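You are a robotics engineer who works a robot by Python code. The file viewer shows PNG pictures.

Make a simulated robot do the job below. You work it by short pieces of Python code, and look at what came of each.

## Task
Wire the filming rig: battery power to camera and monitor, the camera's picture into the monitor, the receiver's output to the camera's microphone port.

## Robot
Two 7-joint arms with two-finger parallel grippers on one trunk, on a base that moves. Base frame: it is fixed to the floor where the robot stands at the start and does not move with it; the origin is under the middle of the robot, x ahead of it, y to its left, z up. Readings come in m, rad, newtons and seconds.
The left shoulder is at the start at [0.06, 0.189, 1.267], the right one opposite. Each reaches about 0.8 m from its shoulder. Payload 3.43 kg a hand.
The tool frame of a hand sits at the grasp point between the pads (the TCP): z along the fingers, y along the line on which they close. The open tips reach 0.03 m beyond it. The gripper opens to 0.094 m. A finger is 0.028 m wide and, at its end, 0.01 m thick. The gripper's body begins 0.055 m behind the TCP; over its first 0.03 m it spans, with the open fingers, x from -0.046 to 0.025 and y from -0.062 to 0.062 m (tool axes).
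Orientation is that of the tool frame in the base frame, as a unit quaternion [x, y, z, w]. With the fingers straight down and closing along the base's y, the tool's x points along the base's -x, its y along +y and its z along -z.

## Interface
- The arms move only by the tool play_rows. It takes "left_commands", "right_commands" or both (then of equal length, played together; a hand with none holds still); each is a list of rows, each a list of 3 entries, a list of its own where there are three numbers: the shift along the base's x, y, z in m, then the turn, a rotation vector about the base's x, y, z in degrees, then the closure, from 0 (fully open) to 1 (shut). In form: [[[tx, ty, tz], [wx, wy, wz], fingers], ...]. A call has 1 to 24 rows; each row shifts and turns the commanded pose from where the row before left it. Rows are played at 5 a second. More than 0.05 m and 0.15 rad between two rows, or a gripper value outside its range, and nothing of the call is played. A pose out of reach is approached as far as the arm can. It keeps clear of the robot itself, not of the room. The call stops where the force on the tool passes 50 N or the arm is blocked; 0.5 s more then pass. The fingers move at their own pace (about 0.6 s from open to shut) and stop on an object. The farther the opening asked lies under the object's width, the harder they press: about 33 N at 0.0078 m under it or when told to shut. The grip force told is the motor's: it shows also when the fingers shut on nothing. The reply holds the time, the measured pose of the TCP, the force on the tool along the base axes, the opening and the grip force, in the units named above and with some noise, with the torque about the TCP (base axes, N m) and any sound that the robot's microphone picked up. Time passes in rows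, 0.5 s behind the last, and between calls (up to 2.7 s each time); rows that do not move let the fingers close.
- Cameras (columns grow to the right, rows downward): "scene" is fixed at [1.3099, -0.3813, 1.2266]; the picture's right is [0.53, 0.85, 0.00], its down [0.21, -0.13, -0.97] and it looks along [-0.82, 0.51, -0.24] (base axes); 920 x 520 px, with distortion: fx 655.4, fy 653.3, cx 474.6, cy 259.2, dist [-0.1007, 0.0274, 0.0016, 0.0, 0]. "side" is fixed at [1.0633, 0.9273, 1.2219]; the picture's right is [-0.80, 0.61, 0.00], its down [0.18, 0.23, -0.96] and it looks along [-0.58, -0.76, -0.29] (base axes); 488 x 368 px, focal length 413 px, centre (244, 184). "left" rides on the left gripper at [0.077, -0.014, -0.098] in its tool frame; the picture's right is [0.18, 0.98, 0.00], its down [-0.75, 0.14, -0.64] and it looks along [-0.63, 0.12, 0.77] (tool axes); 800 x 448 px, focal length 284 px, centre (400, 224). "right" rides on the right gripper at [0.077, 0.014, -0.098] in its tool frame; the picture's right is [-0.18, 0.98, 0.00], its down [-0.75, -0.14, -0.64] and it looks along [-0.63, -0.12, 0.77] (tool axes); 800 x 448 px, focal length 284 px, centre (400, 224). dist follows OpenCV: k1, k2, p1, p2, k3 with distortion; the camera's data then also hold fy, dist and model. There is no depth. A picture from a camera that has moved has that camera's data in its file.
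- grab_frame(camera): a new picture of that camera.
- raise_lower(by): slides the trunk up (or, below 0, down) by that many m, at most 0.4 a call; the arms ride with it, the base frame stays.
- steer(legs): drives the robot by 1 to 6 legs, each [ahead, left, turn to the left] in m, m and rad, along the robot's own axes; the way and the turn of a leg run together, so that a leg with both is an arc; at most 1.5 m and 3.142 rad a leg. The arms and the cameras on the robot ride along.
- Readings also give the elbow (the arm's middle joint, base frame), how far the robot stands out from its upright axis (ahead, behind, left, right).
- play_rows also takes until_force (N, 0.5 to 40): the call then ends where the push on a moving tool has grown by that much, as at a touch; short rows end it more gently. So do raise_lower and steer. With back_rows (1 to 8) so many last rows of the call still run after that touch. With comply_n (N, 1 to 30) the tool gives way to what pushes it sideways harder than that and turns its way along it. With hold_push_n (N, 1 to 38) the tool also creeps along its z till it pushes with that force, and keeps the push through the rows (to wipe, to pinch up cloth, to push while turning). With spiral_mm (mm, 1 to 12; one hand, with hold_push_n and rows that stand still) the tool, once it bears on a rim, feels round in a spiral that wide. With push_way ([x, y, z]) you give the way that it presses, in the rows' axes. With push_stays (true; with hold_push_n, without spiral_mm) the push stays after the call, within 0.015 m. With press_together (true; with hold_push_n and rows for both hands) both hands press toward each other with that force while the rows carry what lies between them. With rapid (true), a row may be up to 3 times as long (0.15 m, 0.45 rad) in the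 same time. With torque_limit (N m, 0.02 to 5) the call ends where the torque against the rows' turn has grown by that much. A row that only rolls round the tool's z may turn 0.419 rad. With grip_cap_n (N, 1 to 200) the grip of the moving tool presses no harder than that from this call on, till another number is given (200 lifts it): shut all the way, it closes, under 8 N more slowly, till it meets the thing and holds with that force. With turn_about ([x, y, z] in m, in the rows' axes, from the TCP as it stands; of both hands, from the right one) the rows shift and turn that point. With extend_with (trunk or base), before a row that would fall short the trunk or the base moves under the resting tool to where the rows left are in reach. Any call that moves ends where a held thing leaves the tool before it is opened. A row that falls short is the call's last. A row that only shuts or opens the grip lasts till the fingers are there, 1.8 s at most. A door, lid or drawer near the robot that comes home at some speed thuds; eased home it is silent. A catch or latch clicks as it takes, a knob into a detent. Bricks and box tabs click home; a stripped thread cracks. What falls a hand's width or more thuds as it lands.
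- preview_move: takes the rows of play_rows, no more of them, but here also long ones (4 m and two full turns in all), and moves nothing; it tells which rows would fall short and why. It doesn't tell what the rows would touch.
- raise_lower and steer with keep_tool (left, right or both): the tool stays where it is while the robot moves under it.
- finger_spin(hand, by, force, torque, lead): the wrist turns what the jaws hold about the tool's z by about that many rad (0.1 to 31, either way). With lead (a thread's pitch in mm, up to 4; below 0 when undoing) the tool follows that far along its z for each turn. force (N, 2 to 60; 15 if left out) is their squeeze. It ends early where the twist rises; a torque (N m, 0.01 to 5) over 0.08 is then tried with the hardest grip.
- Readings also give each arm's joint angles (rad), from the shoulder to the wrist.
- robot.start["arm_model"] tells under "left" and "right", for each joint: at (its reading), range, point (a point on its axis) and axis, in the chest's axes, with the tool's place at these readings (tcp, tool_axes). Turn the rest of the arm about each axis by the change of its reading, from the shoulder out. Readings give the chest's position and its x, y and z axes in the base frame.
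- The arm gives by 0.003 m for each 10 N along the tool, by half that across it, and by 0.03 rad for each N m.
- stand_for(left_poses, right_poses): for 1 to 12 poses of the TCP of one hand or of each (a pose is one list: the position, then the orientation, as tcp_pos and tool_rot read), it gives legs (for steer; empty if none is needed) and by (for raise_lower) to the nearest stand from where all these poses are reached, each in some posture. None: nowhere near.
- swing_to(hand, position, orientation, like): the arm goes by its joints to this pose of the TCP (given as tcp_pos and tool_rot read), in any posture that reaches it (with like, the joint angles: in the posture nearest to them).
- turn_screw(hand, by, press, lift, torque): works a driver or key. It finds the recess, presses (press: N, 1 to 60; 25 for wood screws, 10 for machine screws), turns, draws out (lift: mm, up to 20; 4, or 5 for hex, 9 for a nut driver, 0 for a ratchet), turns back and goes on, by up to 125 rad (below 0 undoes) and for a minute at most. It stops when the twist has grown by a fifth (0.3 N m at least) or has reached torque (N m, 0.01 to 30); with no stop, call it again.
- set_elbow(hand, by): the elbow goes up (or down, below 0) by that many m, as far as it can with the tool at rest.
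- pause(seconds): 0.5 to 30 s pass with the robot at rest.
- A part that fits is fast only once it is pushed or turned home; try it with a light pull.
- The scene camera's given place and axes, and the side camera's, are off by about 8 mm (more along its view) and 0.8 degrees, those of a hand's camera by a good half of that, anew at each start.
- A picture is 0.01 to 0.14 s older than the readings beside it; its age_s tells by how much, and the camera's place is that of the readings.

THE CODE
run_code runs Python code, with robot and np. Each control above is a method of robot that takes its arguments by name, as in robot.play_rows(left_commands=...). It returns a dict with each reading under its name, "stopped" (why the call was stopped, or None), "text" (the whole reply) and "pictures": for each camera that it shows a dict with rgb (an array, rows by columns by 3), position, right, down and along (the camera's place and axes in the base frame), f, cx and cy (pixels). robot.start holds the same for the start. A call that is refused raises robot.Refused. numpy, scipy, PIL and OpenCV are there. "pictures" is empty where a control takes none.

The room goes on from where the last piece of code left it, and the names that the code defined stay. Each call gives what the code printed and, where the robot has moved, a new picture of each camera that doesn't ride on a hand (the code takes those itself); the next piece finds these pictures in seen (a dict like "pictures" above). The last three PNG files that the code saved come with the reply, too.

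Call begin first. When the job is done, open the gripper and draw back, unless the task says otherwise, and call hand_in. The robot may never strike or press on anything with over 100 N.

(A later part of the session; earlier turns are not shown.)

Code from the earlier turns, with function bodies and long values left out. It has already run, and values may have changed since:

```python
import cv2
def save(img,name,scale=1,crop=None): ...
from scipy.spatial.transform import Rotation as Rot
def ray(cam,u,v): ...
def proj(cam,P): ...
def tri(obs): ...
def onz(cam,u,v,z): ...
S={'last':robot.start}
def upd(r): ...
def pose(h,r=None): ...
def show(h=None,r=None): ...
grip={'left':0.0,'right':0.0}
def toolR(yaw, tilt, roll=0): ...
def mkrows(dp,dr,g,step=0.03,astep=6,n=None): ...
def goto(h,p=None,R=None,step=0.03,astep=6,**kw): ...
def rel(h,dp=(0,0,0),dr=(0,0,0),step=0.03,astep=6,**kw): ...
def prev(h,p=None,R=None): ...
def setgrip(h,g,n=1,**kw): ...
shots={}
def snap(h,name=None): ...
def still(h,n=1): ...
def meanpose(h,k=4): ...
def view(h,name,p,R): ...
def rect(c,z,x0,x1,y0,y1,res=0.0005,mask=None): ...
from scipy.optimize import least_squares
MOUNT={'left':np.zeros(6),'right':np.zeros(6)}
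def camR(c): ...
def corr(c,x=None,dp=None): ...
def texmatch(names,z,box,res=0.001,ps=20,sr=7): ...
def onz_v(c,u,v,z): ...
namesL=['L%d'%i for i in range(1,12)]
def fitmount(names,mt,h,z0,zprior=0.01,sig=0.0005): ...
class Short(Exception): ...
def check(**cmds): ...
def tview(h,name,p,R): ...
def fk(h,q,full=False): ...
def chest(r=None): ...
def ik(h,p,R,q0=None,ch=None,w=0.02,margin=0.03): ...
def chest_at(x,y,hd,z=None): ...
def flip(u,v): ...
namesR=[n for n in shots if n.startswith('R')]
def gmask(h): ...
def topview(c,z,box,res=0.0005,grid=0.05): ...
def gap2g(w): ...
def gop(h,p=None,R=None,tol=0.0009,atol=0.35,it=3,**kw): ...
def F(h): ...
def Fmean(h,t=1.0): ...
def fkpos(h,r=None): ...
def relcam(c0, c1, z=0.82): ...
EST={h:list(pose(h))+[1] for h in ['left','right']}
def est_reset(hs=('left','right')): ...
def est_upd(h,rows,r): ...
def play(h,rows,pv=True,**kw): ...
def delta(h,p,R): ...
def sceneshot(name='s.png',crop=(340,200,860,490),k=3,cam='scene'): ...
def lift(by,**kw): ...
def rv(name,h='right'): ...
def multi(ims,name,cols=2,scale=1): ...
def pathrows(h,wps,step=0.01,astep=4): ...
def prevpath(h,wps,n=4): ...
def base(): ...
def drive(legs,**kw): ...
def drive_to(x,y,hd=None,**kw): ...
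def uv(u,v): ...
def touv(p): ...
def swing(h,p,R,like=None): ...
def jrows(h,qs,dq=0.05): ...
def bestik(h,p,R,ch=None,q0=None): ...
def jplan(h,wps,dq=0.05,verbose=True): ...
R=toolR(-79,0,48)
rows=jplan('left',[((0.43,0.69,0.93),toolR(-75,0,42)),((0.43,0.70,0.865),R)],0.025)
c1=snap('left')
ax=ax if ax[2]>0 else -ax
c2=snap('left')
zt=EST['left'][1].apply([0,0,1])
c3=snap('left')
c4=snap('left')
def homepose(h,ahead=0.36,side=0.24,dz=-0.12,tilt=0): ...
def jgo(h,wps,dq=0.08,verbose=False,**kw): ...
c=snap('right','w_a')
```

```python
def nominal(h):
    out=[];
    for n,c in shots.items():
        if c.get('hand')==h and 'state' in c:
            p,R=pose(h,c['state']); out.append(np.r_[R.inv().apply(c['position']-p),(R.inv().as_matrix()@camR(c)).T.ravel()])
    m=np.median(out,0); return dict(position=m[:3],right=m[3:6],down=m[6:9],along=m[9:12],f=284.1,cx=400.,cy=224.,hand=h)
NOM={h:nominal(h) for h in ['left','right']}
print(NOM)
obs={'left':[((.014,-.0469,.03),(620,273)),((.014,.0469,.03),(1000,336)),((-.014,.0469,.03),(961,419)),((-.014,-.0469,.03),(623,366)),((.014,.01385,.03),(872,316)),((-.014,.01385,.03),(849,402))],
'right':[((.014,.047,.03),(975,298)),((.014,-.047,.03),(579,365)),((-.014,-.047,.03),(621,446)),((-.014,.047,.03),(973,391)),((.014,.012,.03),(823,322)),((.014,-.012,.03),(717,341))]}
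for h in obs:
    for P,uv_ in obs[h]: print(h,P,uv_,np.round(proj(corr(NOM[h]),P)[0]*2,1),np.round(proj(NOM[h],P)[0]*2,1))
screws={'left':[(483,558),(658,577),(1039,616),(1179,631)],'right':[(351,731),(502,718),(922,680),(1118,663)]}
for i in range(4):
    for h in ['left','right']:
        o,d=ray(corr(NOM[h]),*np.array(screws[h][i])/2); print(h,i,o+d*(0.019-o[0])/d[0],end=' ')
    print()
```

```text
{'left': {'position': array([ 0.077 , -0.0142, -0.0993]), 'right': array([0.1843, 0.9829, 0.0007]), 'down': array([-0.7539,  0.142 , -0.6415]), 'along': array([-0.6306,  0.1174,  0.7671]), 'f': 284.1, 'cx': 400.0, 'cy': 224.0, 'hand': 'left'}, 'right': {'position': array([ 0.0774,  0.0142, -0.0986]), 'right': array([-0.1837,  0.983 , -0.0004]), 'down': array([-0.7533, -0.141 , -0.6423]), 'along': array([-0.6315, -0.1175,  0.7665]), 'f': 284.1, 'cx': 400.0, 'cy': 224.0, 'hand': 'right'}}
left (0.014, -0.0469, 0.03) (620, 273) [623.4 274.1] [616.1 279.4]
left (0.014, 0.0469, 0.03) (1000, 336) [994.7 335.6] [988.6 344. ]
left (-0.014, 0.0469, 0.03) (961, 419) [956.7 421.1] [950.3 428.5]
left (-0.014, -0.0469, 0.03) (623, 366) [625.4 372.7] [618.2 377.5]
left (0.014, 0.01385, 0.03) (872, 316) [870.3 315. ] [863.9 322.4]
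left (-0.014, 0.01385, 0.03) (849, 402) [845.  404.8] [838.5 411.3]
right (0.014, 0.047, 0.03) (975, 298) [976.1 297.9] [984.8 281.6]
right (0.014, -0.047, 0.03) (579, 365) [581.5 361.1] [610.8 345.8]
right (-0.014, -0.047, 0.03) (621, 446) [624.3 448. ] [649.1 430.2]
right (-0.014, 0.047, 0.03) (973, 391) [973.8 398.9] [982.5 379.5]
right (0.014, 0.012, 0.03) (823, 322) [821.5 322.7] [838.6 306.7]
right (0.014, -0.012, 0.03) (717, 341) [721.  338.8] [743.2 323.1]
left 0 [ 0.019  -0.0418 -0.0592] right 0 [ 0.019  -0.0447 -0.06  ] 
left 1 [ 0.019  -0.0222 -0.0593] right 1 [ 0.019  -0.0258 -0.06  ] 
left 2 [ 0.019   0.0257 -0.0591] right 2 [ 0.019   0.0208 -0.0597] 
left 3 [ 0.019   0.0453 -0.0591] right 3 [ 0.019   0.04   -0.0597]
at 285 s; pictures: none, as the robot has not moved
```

```python
mtL,_=texmatch(namesL,0.820,(0.30,0.62,0.28,0.76),ps=14,sr=3)
mtR,_=texmatch(namesR,0.820,(0.36,0.64,-0.14,0.30),ps=12,sr=4)
rng=np.random.default_rng(0); mtR=mtR[rng.permutation(len(mtR))[:700]]
nL,nR=len(namesL),len(namesR)
def texres(names,mt,m,z,dps):
    cams=[corr(shots[names[i]],m,dps[i]) for i in range(len(names))]
    A=np.zeros((len(mt),3));B=A.copy()
    for i in range(len(names)):
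        k=mt[:,0]==i; A[k]=onz_v(cams[i],mt[k,2],mt[k,3],z)
        k=mt[:,1]==i; B[k]=onz_v(cams[i],mt[k,4],mt[k,5],z)
    d=((A-B)[:,:2]/0.0008).ravel(); return np.sign(d)*np.sqrt(2*(np.sqrt(1+d*d)-1))
for h in NOM:  # exact nominal place
    s=1 if h=='right' else -1
    NOM[h]['position']=np.array([0.0772,s*0.0143,-0.0982])
def gripres(x):
    g=x[13:23]; out=[]
    for h,m in (('left',x[:6]),('right',x[6:12])):
        c=corr(NOM[h],m)
        for P,uv_ in obs[h]:
            Q=[np.sign(P[0])*g[0],P[1]+np.sign(P[1])*g[1],g[2]]; out+=list((proj(c,Q)[0]*2-uv_)/2.0)
        for i in range(4): out+=list((proj(c,[g[3],g[5+i],g[4]])[0]*2-screws[h][i])/1.5)
    return np.r_[out,(g[0]-0.0135)/0.001,g[1]/0.0007,(g[2]-0.03)/0.0005,(g[5]+g[8])/0.003,(g[6]+g[7])/0.003,g[9]]
def res_(x):
    d=x[23:].reshape(-1,6)
    return np.r_[gripres(x),texres(namesL,mtL,x[:6],x[12],d[:nL]),texres(namesR,mtR,x[6:12],x[12],d[nL:]),(d/np.array([.0006]*3+[.002]*3)).ravel(),x[:3]/.004,x[3:6]/.007,x[6:9]/.004,x[9:12]/.007,(x[12]-0.82)/0.0005]
x0=np.r_[MOUNT['left'],MOUNT['right'],0.82,0.0135,0,0.03,0.019,-0.0595,-0.043,-0.024,0.024,0.043,0,np.zeros(6*(nL+nR))]
s=least_squares(res_,x0,x_scale=1e-3,max_nfev=15)
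sd=np.sqrt(np.diag(np.linalg.inv(s.jac.T@s.jac)))
print(s.x[:6],sd[:6]);print(s.x[6:12],sd[6:12]);print(s.x[12],s.x[13:23]);print(np.round(gripres(s.x),1))
xj=s.x
```

```text
[-0.0016  0.0033 -0.0013  0.003  -0.0022  0.0085] [0.0003 0.0003 0.0005 0.001  0.0019 0.0018]
[ 0.0051 -0.0054  0.0053 -0.002   0.0002 -0.0047] [0.0003 0.0003 0.0004 0.0009 0.0018 0.0017]
0.8203912932836306 [ 0.0134  0.001   0.0306  0.0243 -0.0636 -0.0393 -0.0217  0.0215  0.0392 -0.    ]
[ 0.3  0.5 -1.3  0.2 -0.1 -0.5 -0.1  1.2  1.  -0.   0.2 -0.1  0.4 -0.1  0.  -0.4 -0.2  0.7 -0.3  0.6 -0.1  0.4  0.4 -0.8 -0.1 -0.4  0.2  1.7  0.1  0.8 -0.4
  0.1 -0.6 -0.5 -0.  -0.6  0.1  0.3  0.2  0.2 -0.1  1.5  1.1 -0.1 -0.1 -0. ]
at 285 s; pictures: none, as the robot has not moved
```

```python
MOUNT['left']=xj[:6].copy(); MOUNT['right']=xj[6:12].copy()
def tcp_for(tip,R,pt=(0,0,0.03)): return np.array(tip,float)-R.apply(pt)
R=toolR(-76,0,10)
for z in [1.228,1.18,1.15]:
    b=base(); print(z,bestik('right',tcp_for((0.6775,0.016,0.8265),R),R,chest_at(b[0],b[1],np.degrees(b[2]),z)))
grip['right']=gap2g(0.019)
goto('right',tcp_for((0.6775,0.016,0.87),R),R); show('right')
c=snap('right','w_b'); save(c['rgb'],'a.png',2)
save(np.hstack([topview(shots[n],0.832,(0.60,0.72,-0.03,0.08),0.0002,0.01) for n in ['w_a','w_b']]),'b.png')
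```

```text
1.228 (array([-0.0215,  1.3044,  0.1311,  1.085 ,  0.0116,  0.4476,  1.532 ]), np.float64(1.938584939047502e-07), np.float64(3.476700829733999e-06))
1.18 (array([-0.0215,  1.1674,  0.1395,  1.1786,  0.0108,  0.4825,  1.5328]), np.float64(1.370536487007112e-07), np.float64(2.8745448690616197e-06))
1.15 (array([-0.0215,  1.0919,  0.1365,  1.2242,  0.0102,  0.5155,  1.5336]), np.float64(1.1463675540307458e-07), np.float64(2.712204037966589e-06))
right p [0.6725 0.0159 0.9001] q [0.614 0.784 0.068 0.055] F [0.4, -0.8, -0.5] T [-0.01, 0.0, -0.01] gap 0.0193 gf 0.1 j [-0.024, 1.169, 0.141, 1.18, 0.002, 0.475, 1.546]
at 287 s; pictures: scene, side, a.png, b.png
```

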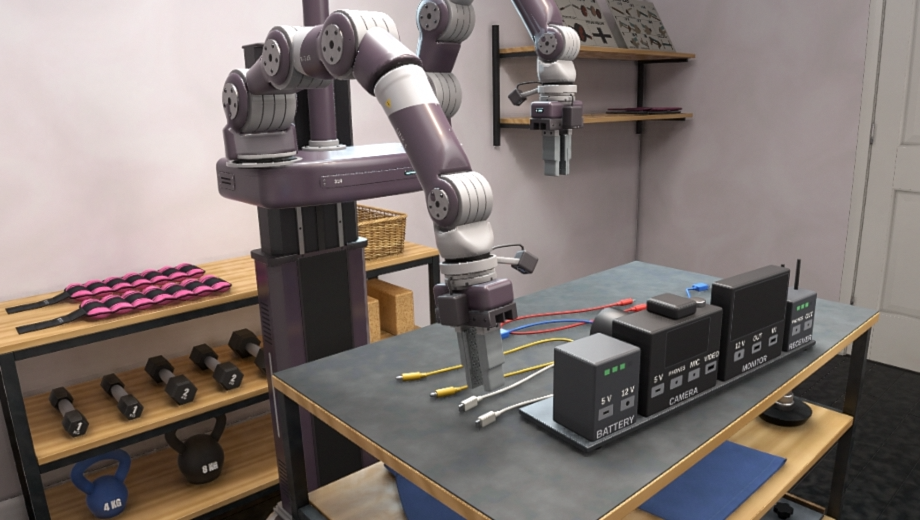

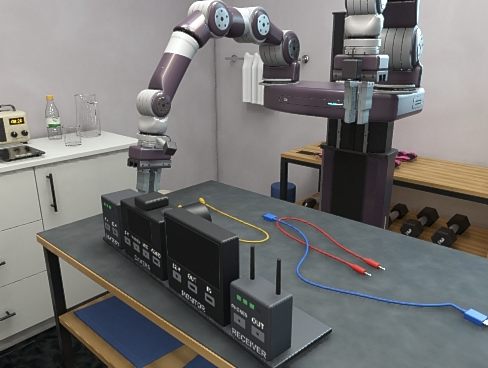

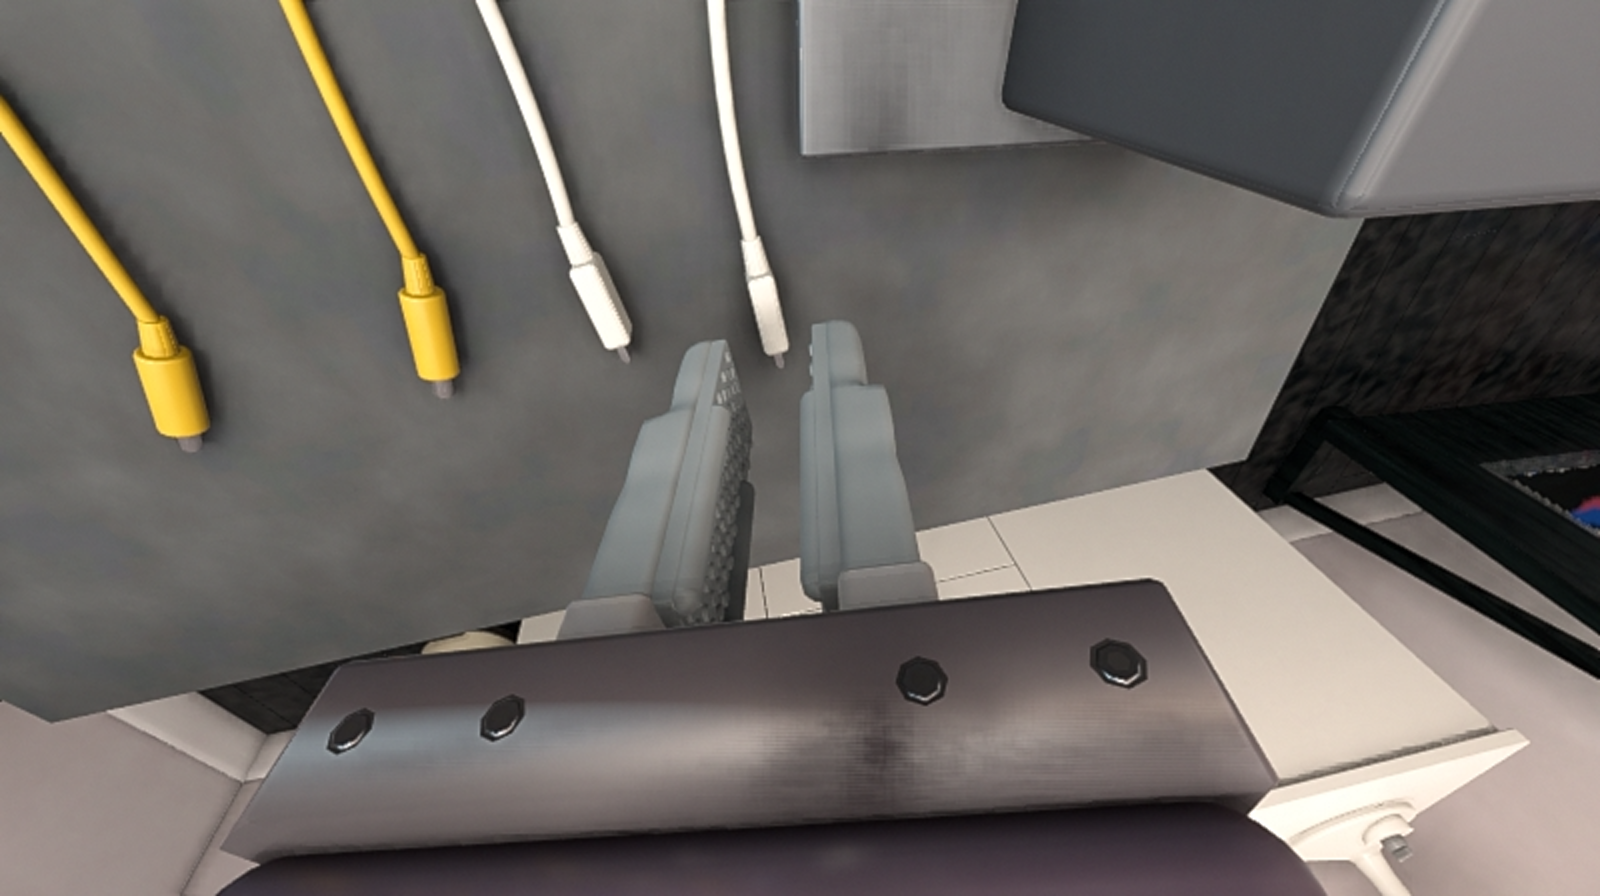

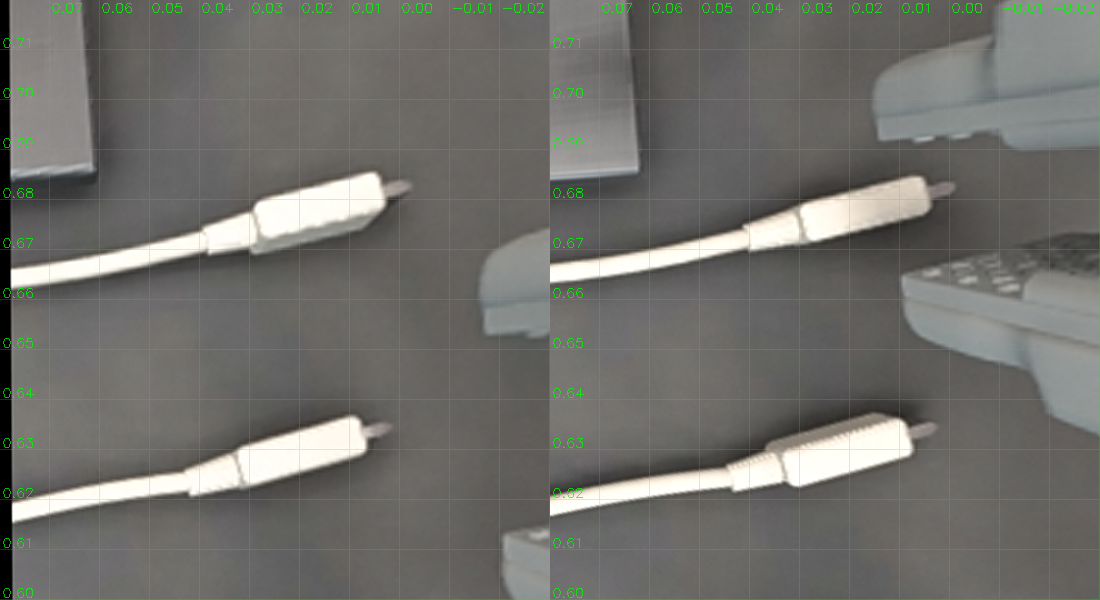

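```python
R=toolR(-76,0,10)
goto('right',tcp_for((0.678,0.0165,0.842),R),R,step=0.01)
r=goto('right',tcp_for((0.678,0.0165,0.826),R),R,step=0.002,until_force=4); show('right'); c1=snap('right')
setgrip('right',1.0,grip_cap_n=15); show('right'); c2=snap('right')
rel('right',[0.003,-0.01,0.03],step=0.006); show('right'); c3=snap('right')
multi([c['rgb'][90:290,290:490] for c in (c1,c2,c3)],'a.png',3,2.6)
```

```text
right p [0.6742 0.0168 0.8564] q [0.614 0.784 0.069 0.055] F [0.4, 0.3, -0.4] T [-0.01, 0.01, 0.03] gap 0.0193 gf 0.1 j [-0.024, 1.295, 0.14, 1.08, 0.002, 0.449, 1.546]
right p [0.674  0.0159 0.8548] q [0.614 0.784 0.068 0.055] F [-0.9, 0.5, 1.9] T [0.01, -0.01, 0.01] gap 0.0069 gf 25.7 j [-0.023, 1.295, 0.14, 1.079, 0.003, 0.452, 1.543]
right p [0.6785 0.0058 0.8848] q [0.614 0.784 0.067 0.054] F [0.6, -0.3, 0.3] T [0.01, 0.0, 0.0] gap 0.0069 gf 25.7 j [-0.002, 1.215, 0.143, 1.133, 0.009, 0.475, 1.518]
at 293 s; pictures: scene, side, a.png
```

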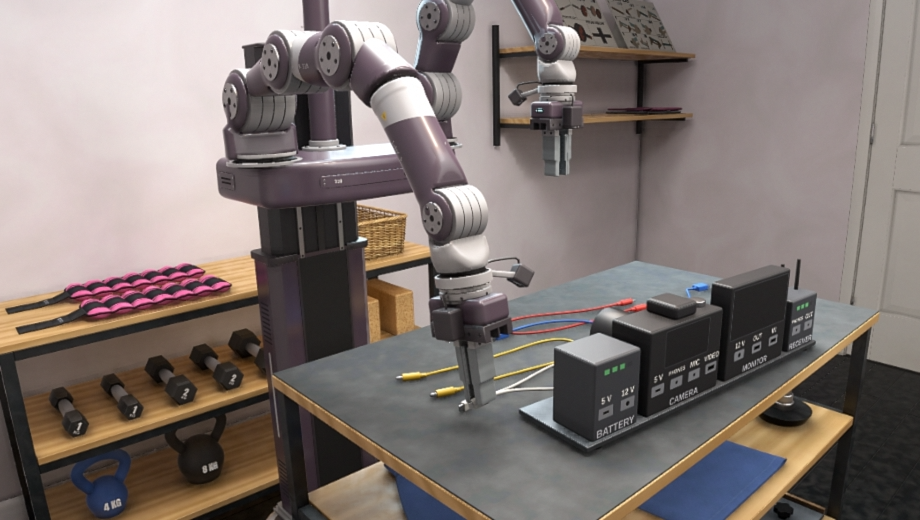

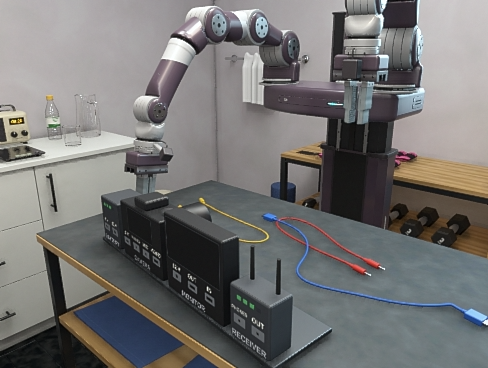

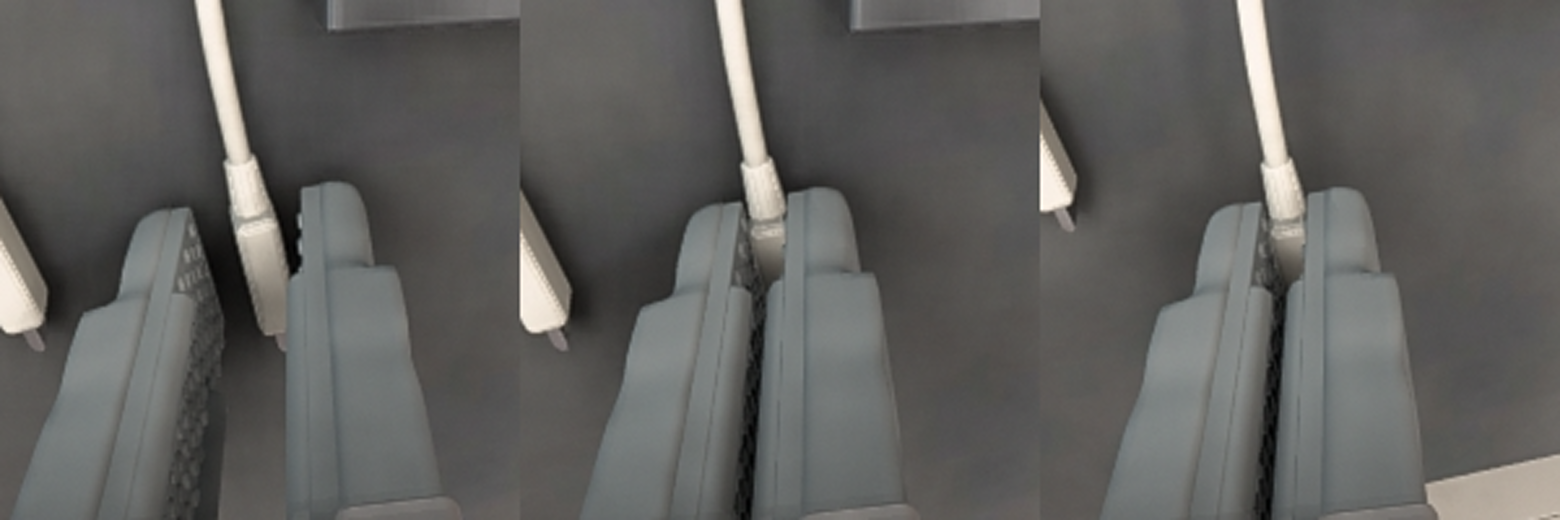

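```python
R=toolR(-79,0,50)
rows=jplan('right',[(tcp_for((0.675,-0.03,0.87),R),R)],0.04)
play('right',rows); goto('right',tcp_for((0.675,-0.035,0.842),R),R,step=0.008); show('right')
def release_rolled(h,w):
    r=rel(h,[0,0,-0.016],step=0.001,until_force=3); show(h)
    rel(h,[0,0,0.002]); c1=snap(h)
    ax=EST[h][1].apply([0,1,0]); ax=ax if ax[2]>0 else -ax
    grip[h]=gap2g(w+0.008)
    rel(h,ax*0.004,step=0.002); still(h,2); c2=snap(h)
    zt=EST[h][1].apply([0,0,1])
    rel(h,-zt*0.02,step=0.004); c3=snap(h)
    rel(h,[0,0,0.06],step=0.01); c4=snap(h); show(h)
    multi([c['rgb'][40:290,250:550] for c in (c1,c2,c3,c4)],'a.png',2,2.5)
release_rolled('right',0.007)
a=sceneshot(crop=(370,330,600,470),k=5)
```

```text
q [ 0.09  1.05  0.41  1.62 -0.09 -0.81  1.58] 0.0 0.0
33 rows; min [ 0.6524 -0.034   0.8664] max [0.681 0.004 0.889]
right p [ 0.6539 -0.0398  0.8616] q [0.576 0.7   0.327 0.268] F [-0.3, -0.9, -1.1] T [-0.01, -0.05, 0.01] gap 0.0069 gf 25.4 j [0.105, 1.122, 0.449, 1.517, -0.11, -0.819, 1.578]
STOPPED: stopped in row 15 (right hand): the force on the tool changed by as much as was asked; the commanded pose now lies on the row's line, as far along as the tool got
right p [ 0.6515 -0.0389  0.8499] q [0.576 0.7   0.327 0.268] F [-0.1, -0.2, 0.3] T [-0.01, -0.02, -0.01] gap 0.0069 gf 25.0 j [0.106, 1.155, 0.45, 1.487, -0.11, -0.826, 1.578]
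right p [ 0.6414 -0.0412  0.9275] q [0.576 0.701 0.325 0.268] F [0.9, 0.5, 0.4] T [-0.04, 0.02, -0.04] gap 0.0151 gf 0.1 j [0.11, 0.881, 0.473, 1.712, -0.117, -0.796, 1.581]
at 310 s; pictures: scene, side, a.png, s.png
```

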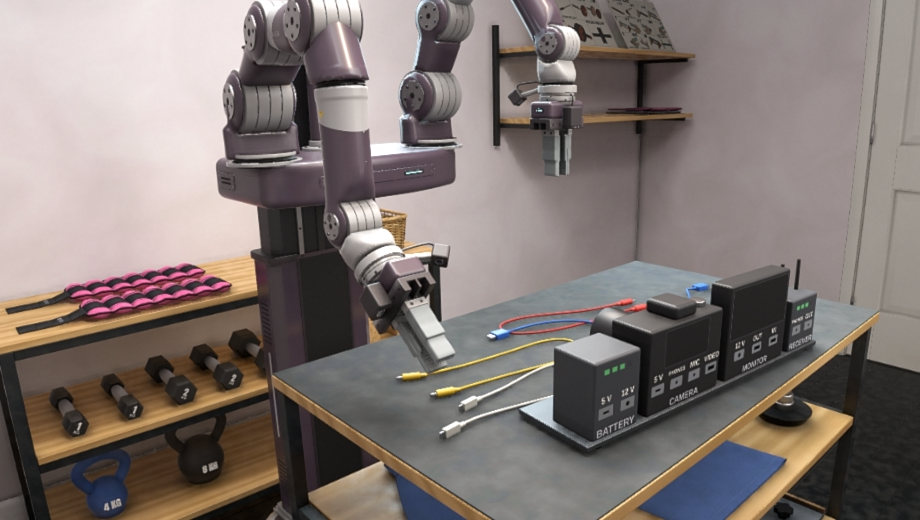

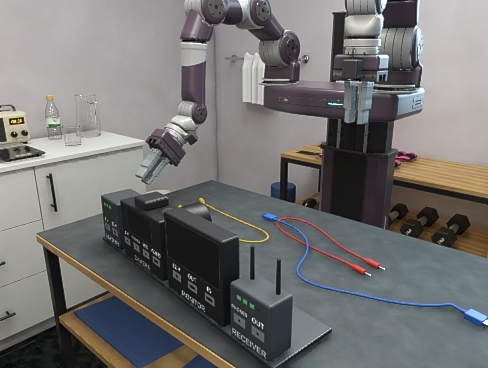

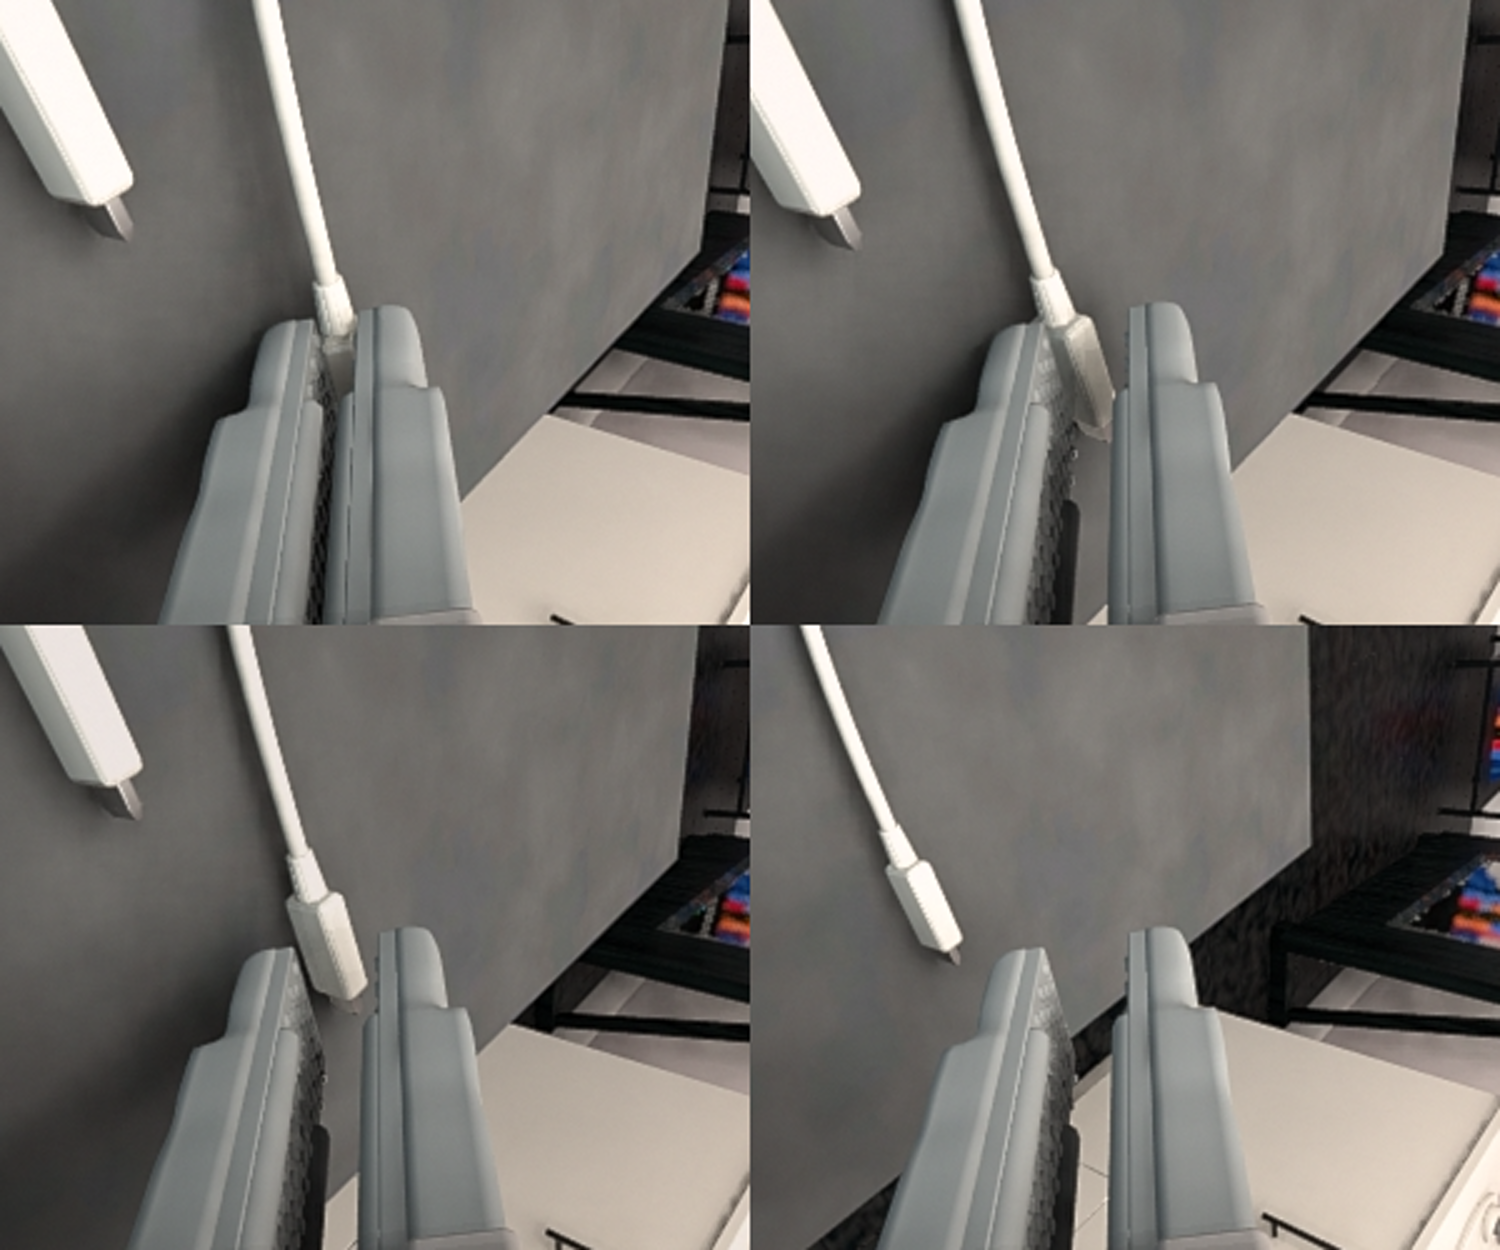

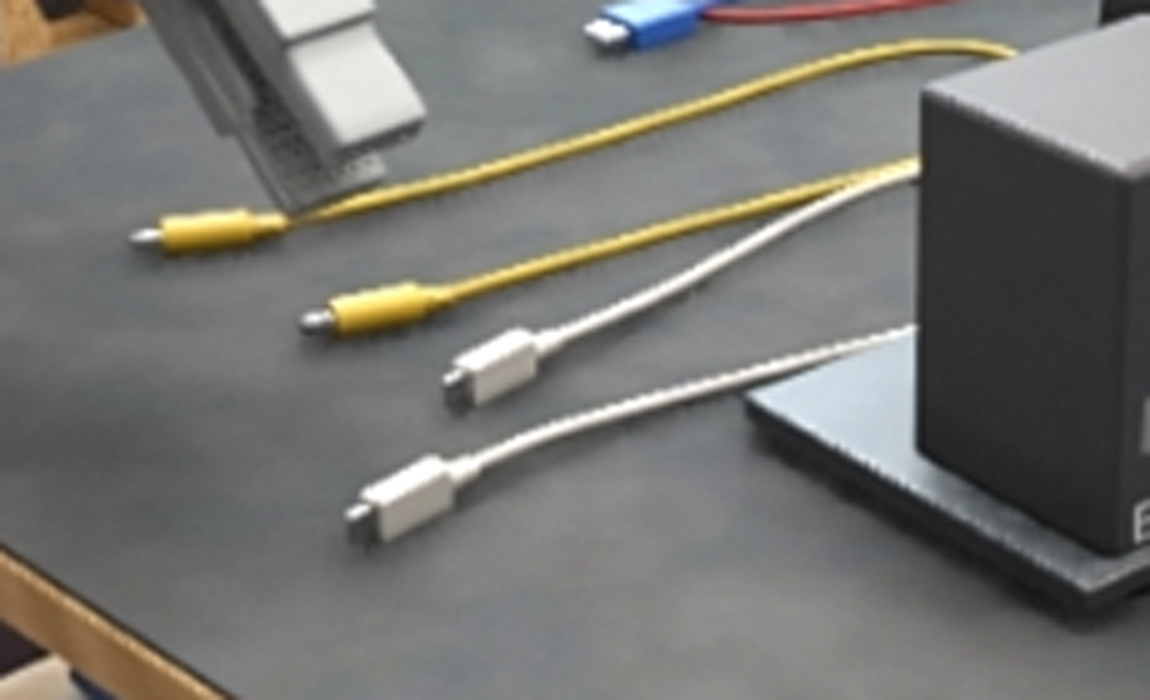

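```python
rel('right',[-0.03,0,0.06])
jgo('right',[homepose('right')],verbose=True); 
grip['left']=grip['right']=0.0
still('left');still('right'); show()
def go_far(u=1.33,v=0.10):
    drive_to(*uv(-0.04,touv(base())[1]),11)
    drive_to(*uv(-0.04,1.25),11)
    drive_to(*uv(0.15,1.28),-79)
    drive_to(*uv(1.33,1.28),-169)
    drive_to(*uv(u,v),-169)
def go_near(u=0.0,v=0.3):
    drive_to(*uv(1.33,touv(base())[1]),-169)
    drive_to(*uv(1.33,1.28),-79)
    drive_to(*uv(0.15,1.28),11)
    drive_to(*uv(-0.04,1.25),11)
    drive_to(*uv(-0.04,v),11)
    drive_to(*uv(u,v),11)
drive_to(*uv(-0.04,touv(base())[1]),11)
drive_to(*uv(-0.04,1.25),11)
drive_to(*uv(0.15,1.28),-79)
c=snap('left'); save(c['rgb'][::-1,::-1].copy(),'a.png',1.5)
```

```text
q [ 0.17  0.15  0.28  2.1   0.    0.61 -0.17] 0.0 0.0
22 rows; min [ 0.4551 -0.0929  0.9902] max [ 0.6078 -0.0454  1.1059]
left p [0.3619 0.3783 1.1074] q [-0.097  0.995  0.001 -0.001] F [-1.1, 0.7, 0.5] T [0.01, 0.02, -0.01] gap 0.094 gf 0.1 j [0.166, 0.29, 0.026, 2.241, -0.003, 0.586, -0.166]
right p [ 0.4537 -0.0934  1.1074] q [-0.095  0.996  0.001  0.002] F [-0.4, 0.6, -0.3] T [-0.03, 0.02, 0.01] gap 0.0942 gf 0.0 j [0.171, 0.209, 0.173, 2.166, 0.005, 0.588, -0.169]
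base [-0.0519  0.0492  0.194 ] stands [0.411, 0.258, 0.302, 0.302]
base [-0.279   1.2382  0.191 ] stands [0.41, 0.257, 0.301, 0.303]
base [-0.0986  1.2881 -1.412 ] stands [0.411, 0.258, 0.302, 0.302]
at 331 s; pictures: scene, side, a.png
```

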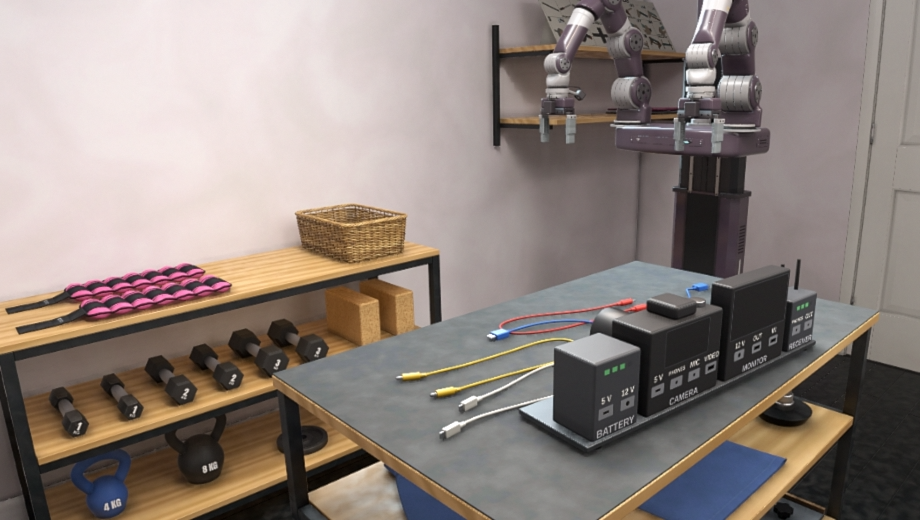

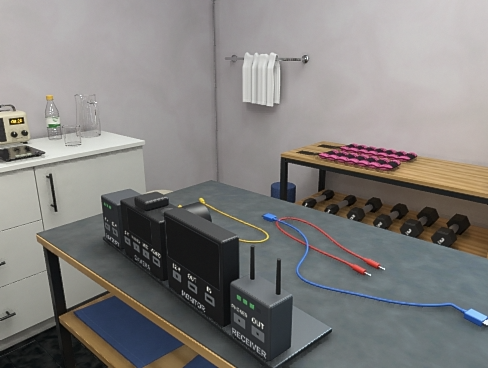

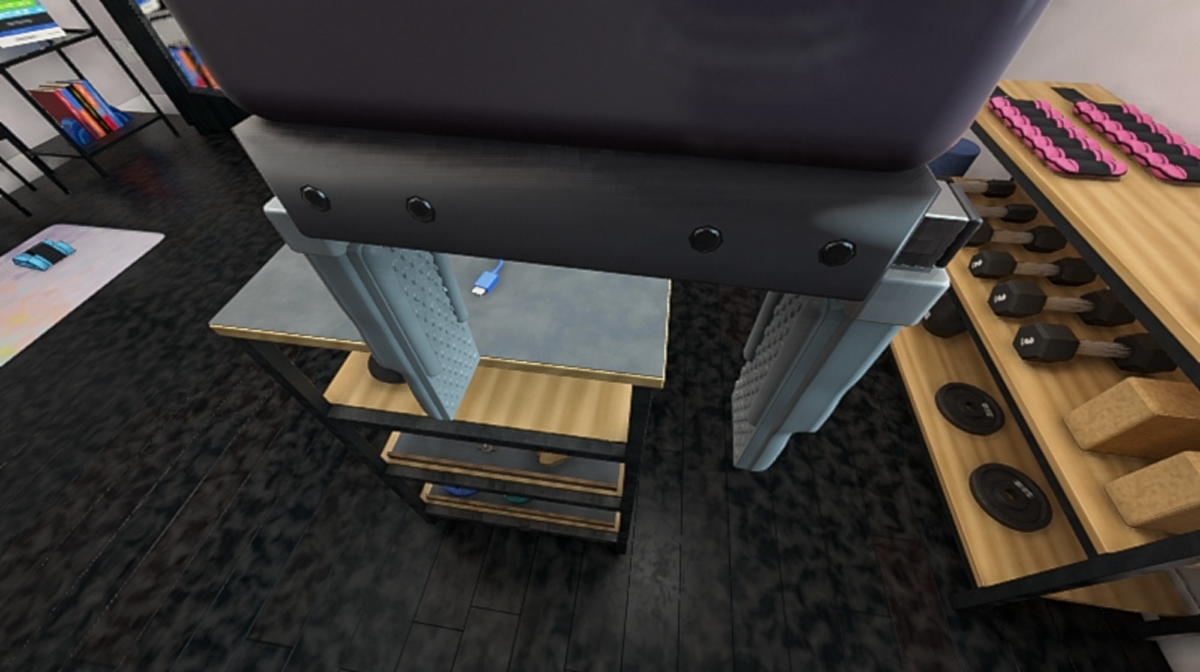

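```python
drive_to(*uv(1.33,1.28),-169)
drive_to(*uv(1.33,0.15),-176)
HD=184
jgo('left',[((0.93,0.16,0.93),toolR(HD,30))],verbose=True)
jgo('right',[((0.91,0.48,0.93),toolR(HD,30))],verbose=True); show()
upd(robot.pause(seconds=1))
c=snap('left','F1'); save(c['rgb'][::-1,::-1].copy(),'a.png',2)
c=snap('right','G1'); save(c['rgb'][::-1,::-1].copy(),'b.png',2)
```

```text
base [ 1.0519  1.5127 -2.98  ] stands [0.411, 0.263, 0.302, 0.302]
base [ 1.2806  0.4124 -3.069 ] stands [0.411, 0.256, 0.301, 0.303]
q [ 0.2   0.68  0.52  2.26 -0.14 -0.84 -0.08] 0.0 0.0
18 rows; min [0.9118 0.1419 0.9295] max [0.9305 0.1611 1.0936]
q [-0.45  0.65  0.58  2.17  0.33 -0.76  0.16] 0.0 0.0
17 rows; min [0.8745 0.4814 0.9288] max [0.9082 0.6171 1.0924]
left p [0.9298 0.1584 0.9289] q [ 0.965  0.034 -0.261  0.008] F [-0.7, 0.9, -0.3] T [0.0, -0.03, 0.0] gap 0.094 gf 0.0 j [0.204, 0.642, 0.545, 2.262, -0.141, -0.833, -0.082]
right p [0.9108 0.4809 0.9312] q [ 0.966  0.032 -0.258  0.011] F [0.4, -0.2, 0.5] T [0.01, 0.02, 0.02] gap 0.0942 gf 0.0 j [-0.454, 0.506, 0.714, 2.107, 0.346, -0.696, 0.136]
at 358 s; pictures: scene, side, a.png, b.png
```

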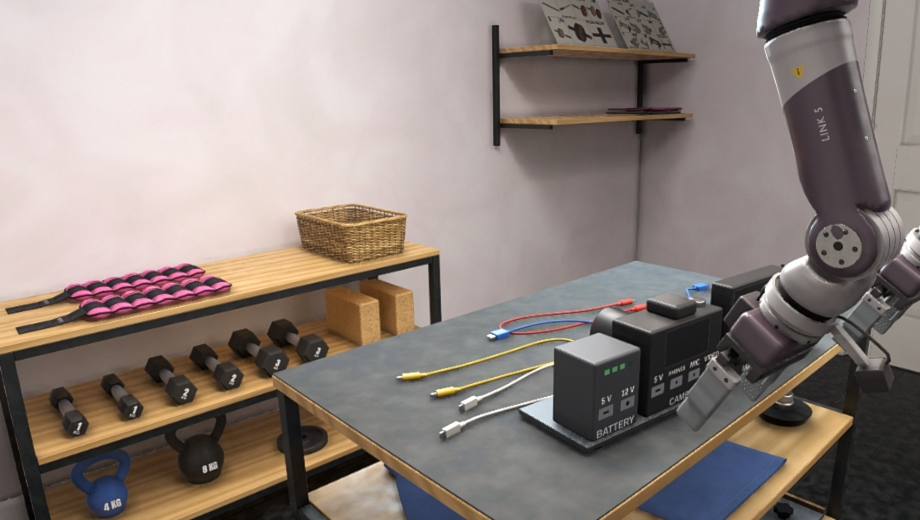

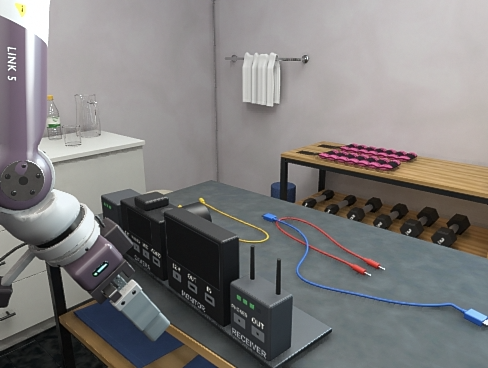

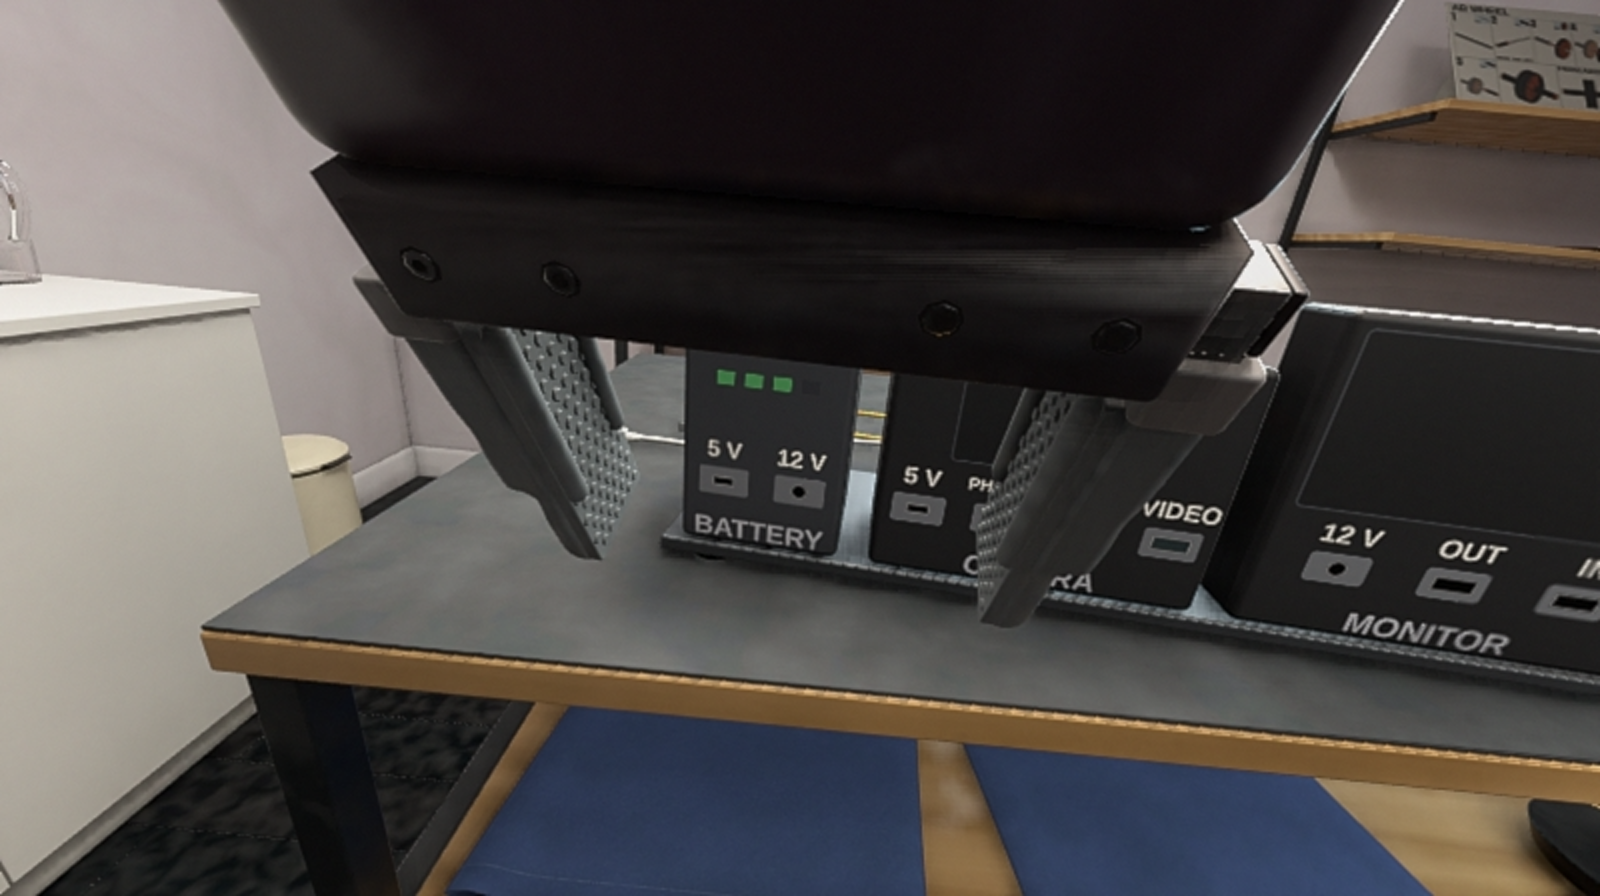

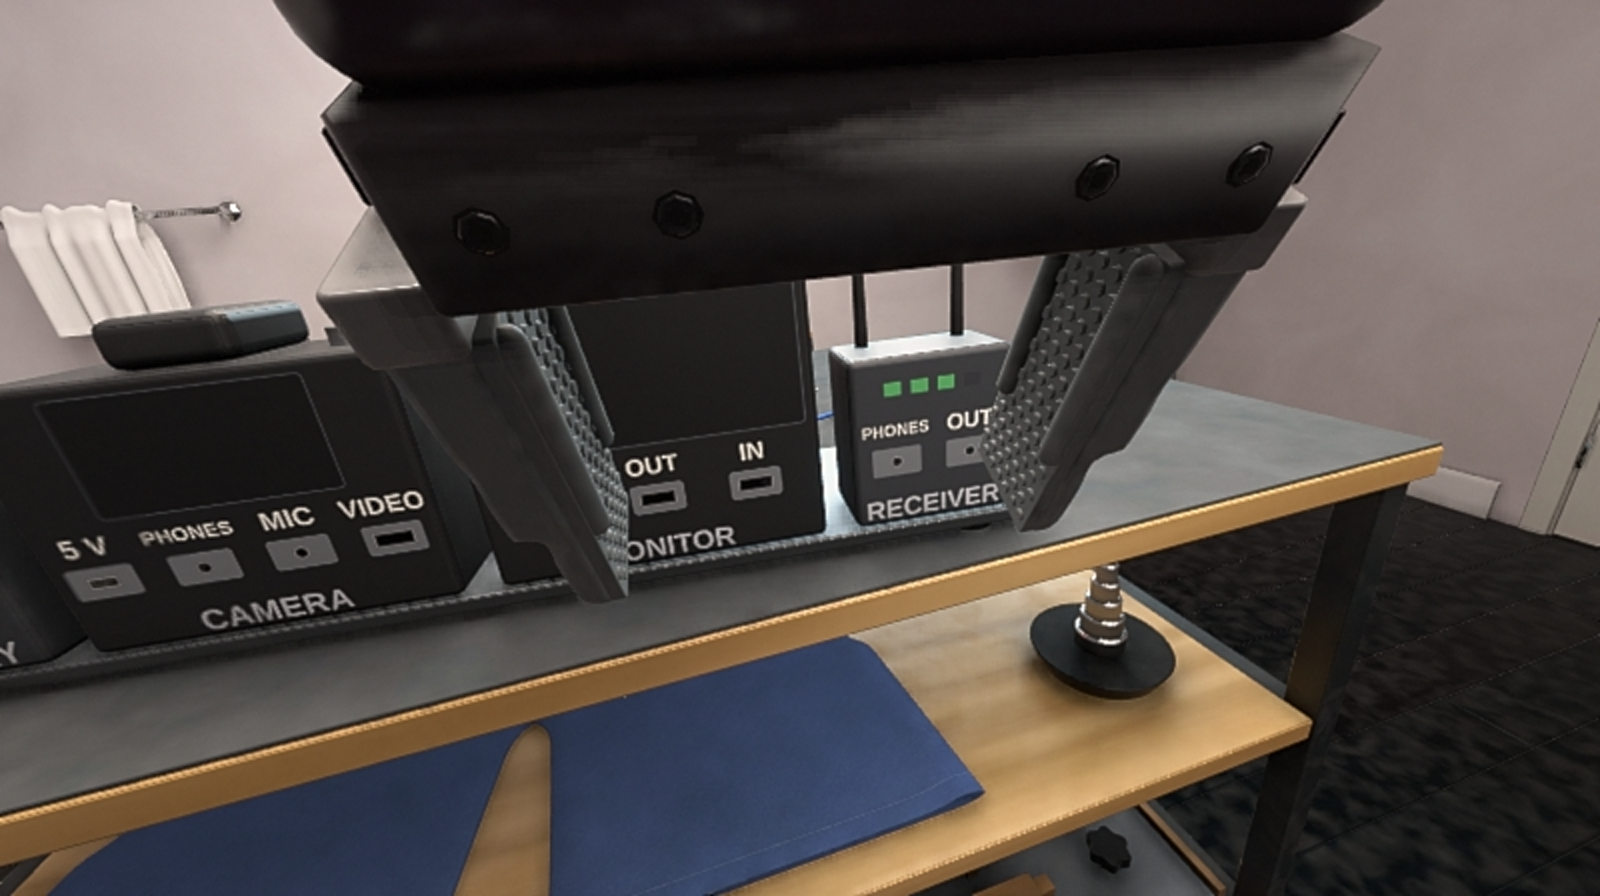

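```python
tview('left','F2',[0.86,0.125,0.915],toolR(HD,20))
tview('left','F3',[0.86,0.20,0.92],toolR(HD-20,15))
tview('left','F4',[0.87,0.26,0.96],toolR(HD,5))
tview('left','F5',[0.86,0.20,0.90],toolR(HD+20,25))
tview('left','F6',[0.86,0.28,0.91],toolR(HD,20))
tview('left','F7',[0.90,0.14,0.98],toolR(HD,10))
tview('right','G2',[0.835,0.555,0.915],toolR(HD,20))
tview('right','G3',[0.84,0.47,0.92],toolR(HD+20,15))
tview('right','G4',[0.86,0.43,0.96],toolR(HD,5))
tview('right','G5',[0.85,0.45,0.90],toolR(HD-20,25))
tview('right','G6',[0.85,0.36,0.91],toolR(HD,20))
tview('right','G7',[0.88,0.50,0.98],toolR(HD,10))
FACE={'o':np.array([0.7925,0.275,0.872]),'a':np.radians(3.9)}
def faceax(): a=FACE['a']; return np.array([np.cos(a),np.sin(a),0]),np.array([-np.sin(a),np.cos(a),0])
def rectface(c,s0,s1,z0,z1,res=0.0005,off=0.0):
    n,t=faceax(); cc=corr(c)
    Sg,Z=np.meshgrid(np.arange(s0,s1,res),np.arange(z1,z0,-res))
    P=FACE['o']*[1,1,0]+n*off+Sg[...,None]*t+Z[...,None]*np.array([0,0,1.])-cc['position']
    w=P@cc['along']; u=(P@cc['right'])/w*cc['f']+cc['cx']-0.5; v=(P@cc['down'])/w*cc['f']+cc['cy']-0.5; u[w<=0]=-10
    return cv2.remap(c['rgb'],u.astype('f4'),v.astype('f4'),cv2.INTER_CUBIC),u,v
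fn=['F%d'%i for i in range(1,8) if 'F%d'%i in shots]+['G%d'%i for i in range(1,8) if 'G%d'%i in shots]
save(np.vstack([rectface(shots[n],-0.2,0.35,0.853,0.897,0.0004)[0] for n in fn]),'a.png')
```

```text
F2 [0.859  0.1261 0.9157] 0.2 [0.223, 0.764, 0.328, 1.995, -0.262, -0.298, 0.037]
F3 [0.8586 0.2013 0.9217] 0.2 [0.04, 0.789, 0.234, 2.032, -0.581, -0.185, 0.192]
F4 short left hand would fall short: row 3, 4 (row 3: the arm can't take that pose from this posture; short by 0.012 m and 0.07 rad; another posture of the arm reaches the last pose; with extend_with the robot
F5 [0.8606 0.1997 0.9001] 0.5 [-0.12, 0.764, 0.45, 1.972, 0.44, -0.478, 0.033]
F6 [0.8596 0.2784 0.9091] 0.3 [-0.269, 0.731, 0.419, 1.955, 0.297, -0.311, -0.03]
F7 [0.9    0.14   0.9787] 0.3 [0.192, 0.789, -0.15, 2.361, -0.836, -0.049, 0.642]
G2 [0.8354 0.5563 0.9141] 0.3 [-0.059, 0.641, 0.574, 1.89, 0.08, -0.318, -0.021]
G3 [0.8401 0.47   0.9205] 0.3 [-0.258, 0.674, 0.49, 1.827, -0.161, -0.117, 0.073]
G4 [0.8608 0.4295 0.9604] 0.3 [-0.405, 0.471, 0.677, 1.597, -0.122, 0.316, 0.52]
G5 [0.8489 0.4499 0.9009] 0.4 [-0.49, 0.154, 1.635, 0.901, -1.157, 0.351, 1.929]
G6 [0.8501 0.3591 0.9113] 0.2 [-0.614, 0.422, 1.154, 1.134, -0.958, 0.241, 1.532]
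G7 [0.8808 0.4986 0.9826] 0.2 [-0.255, 0.412, 0.51, 1.998, -0.71, 0.07, 0.96]
at 381 s; pictures: scene, side, a.png
```

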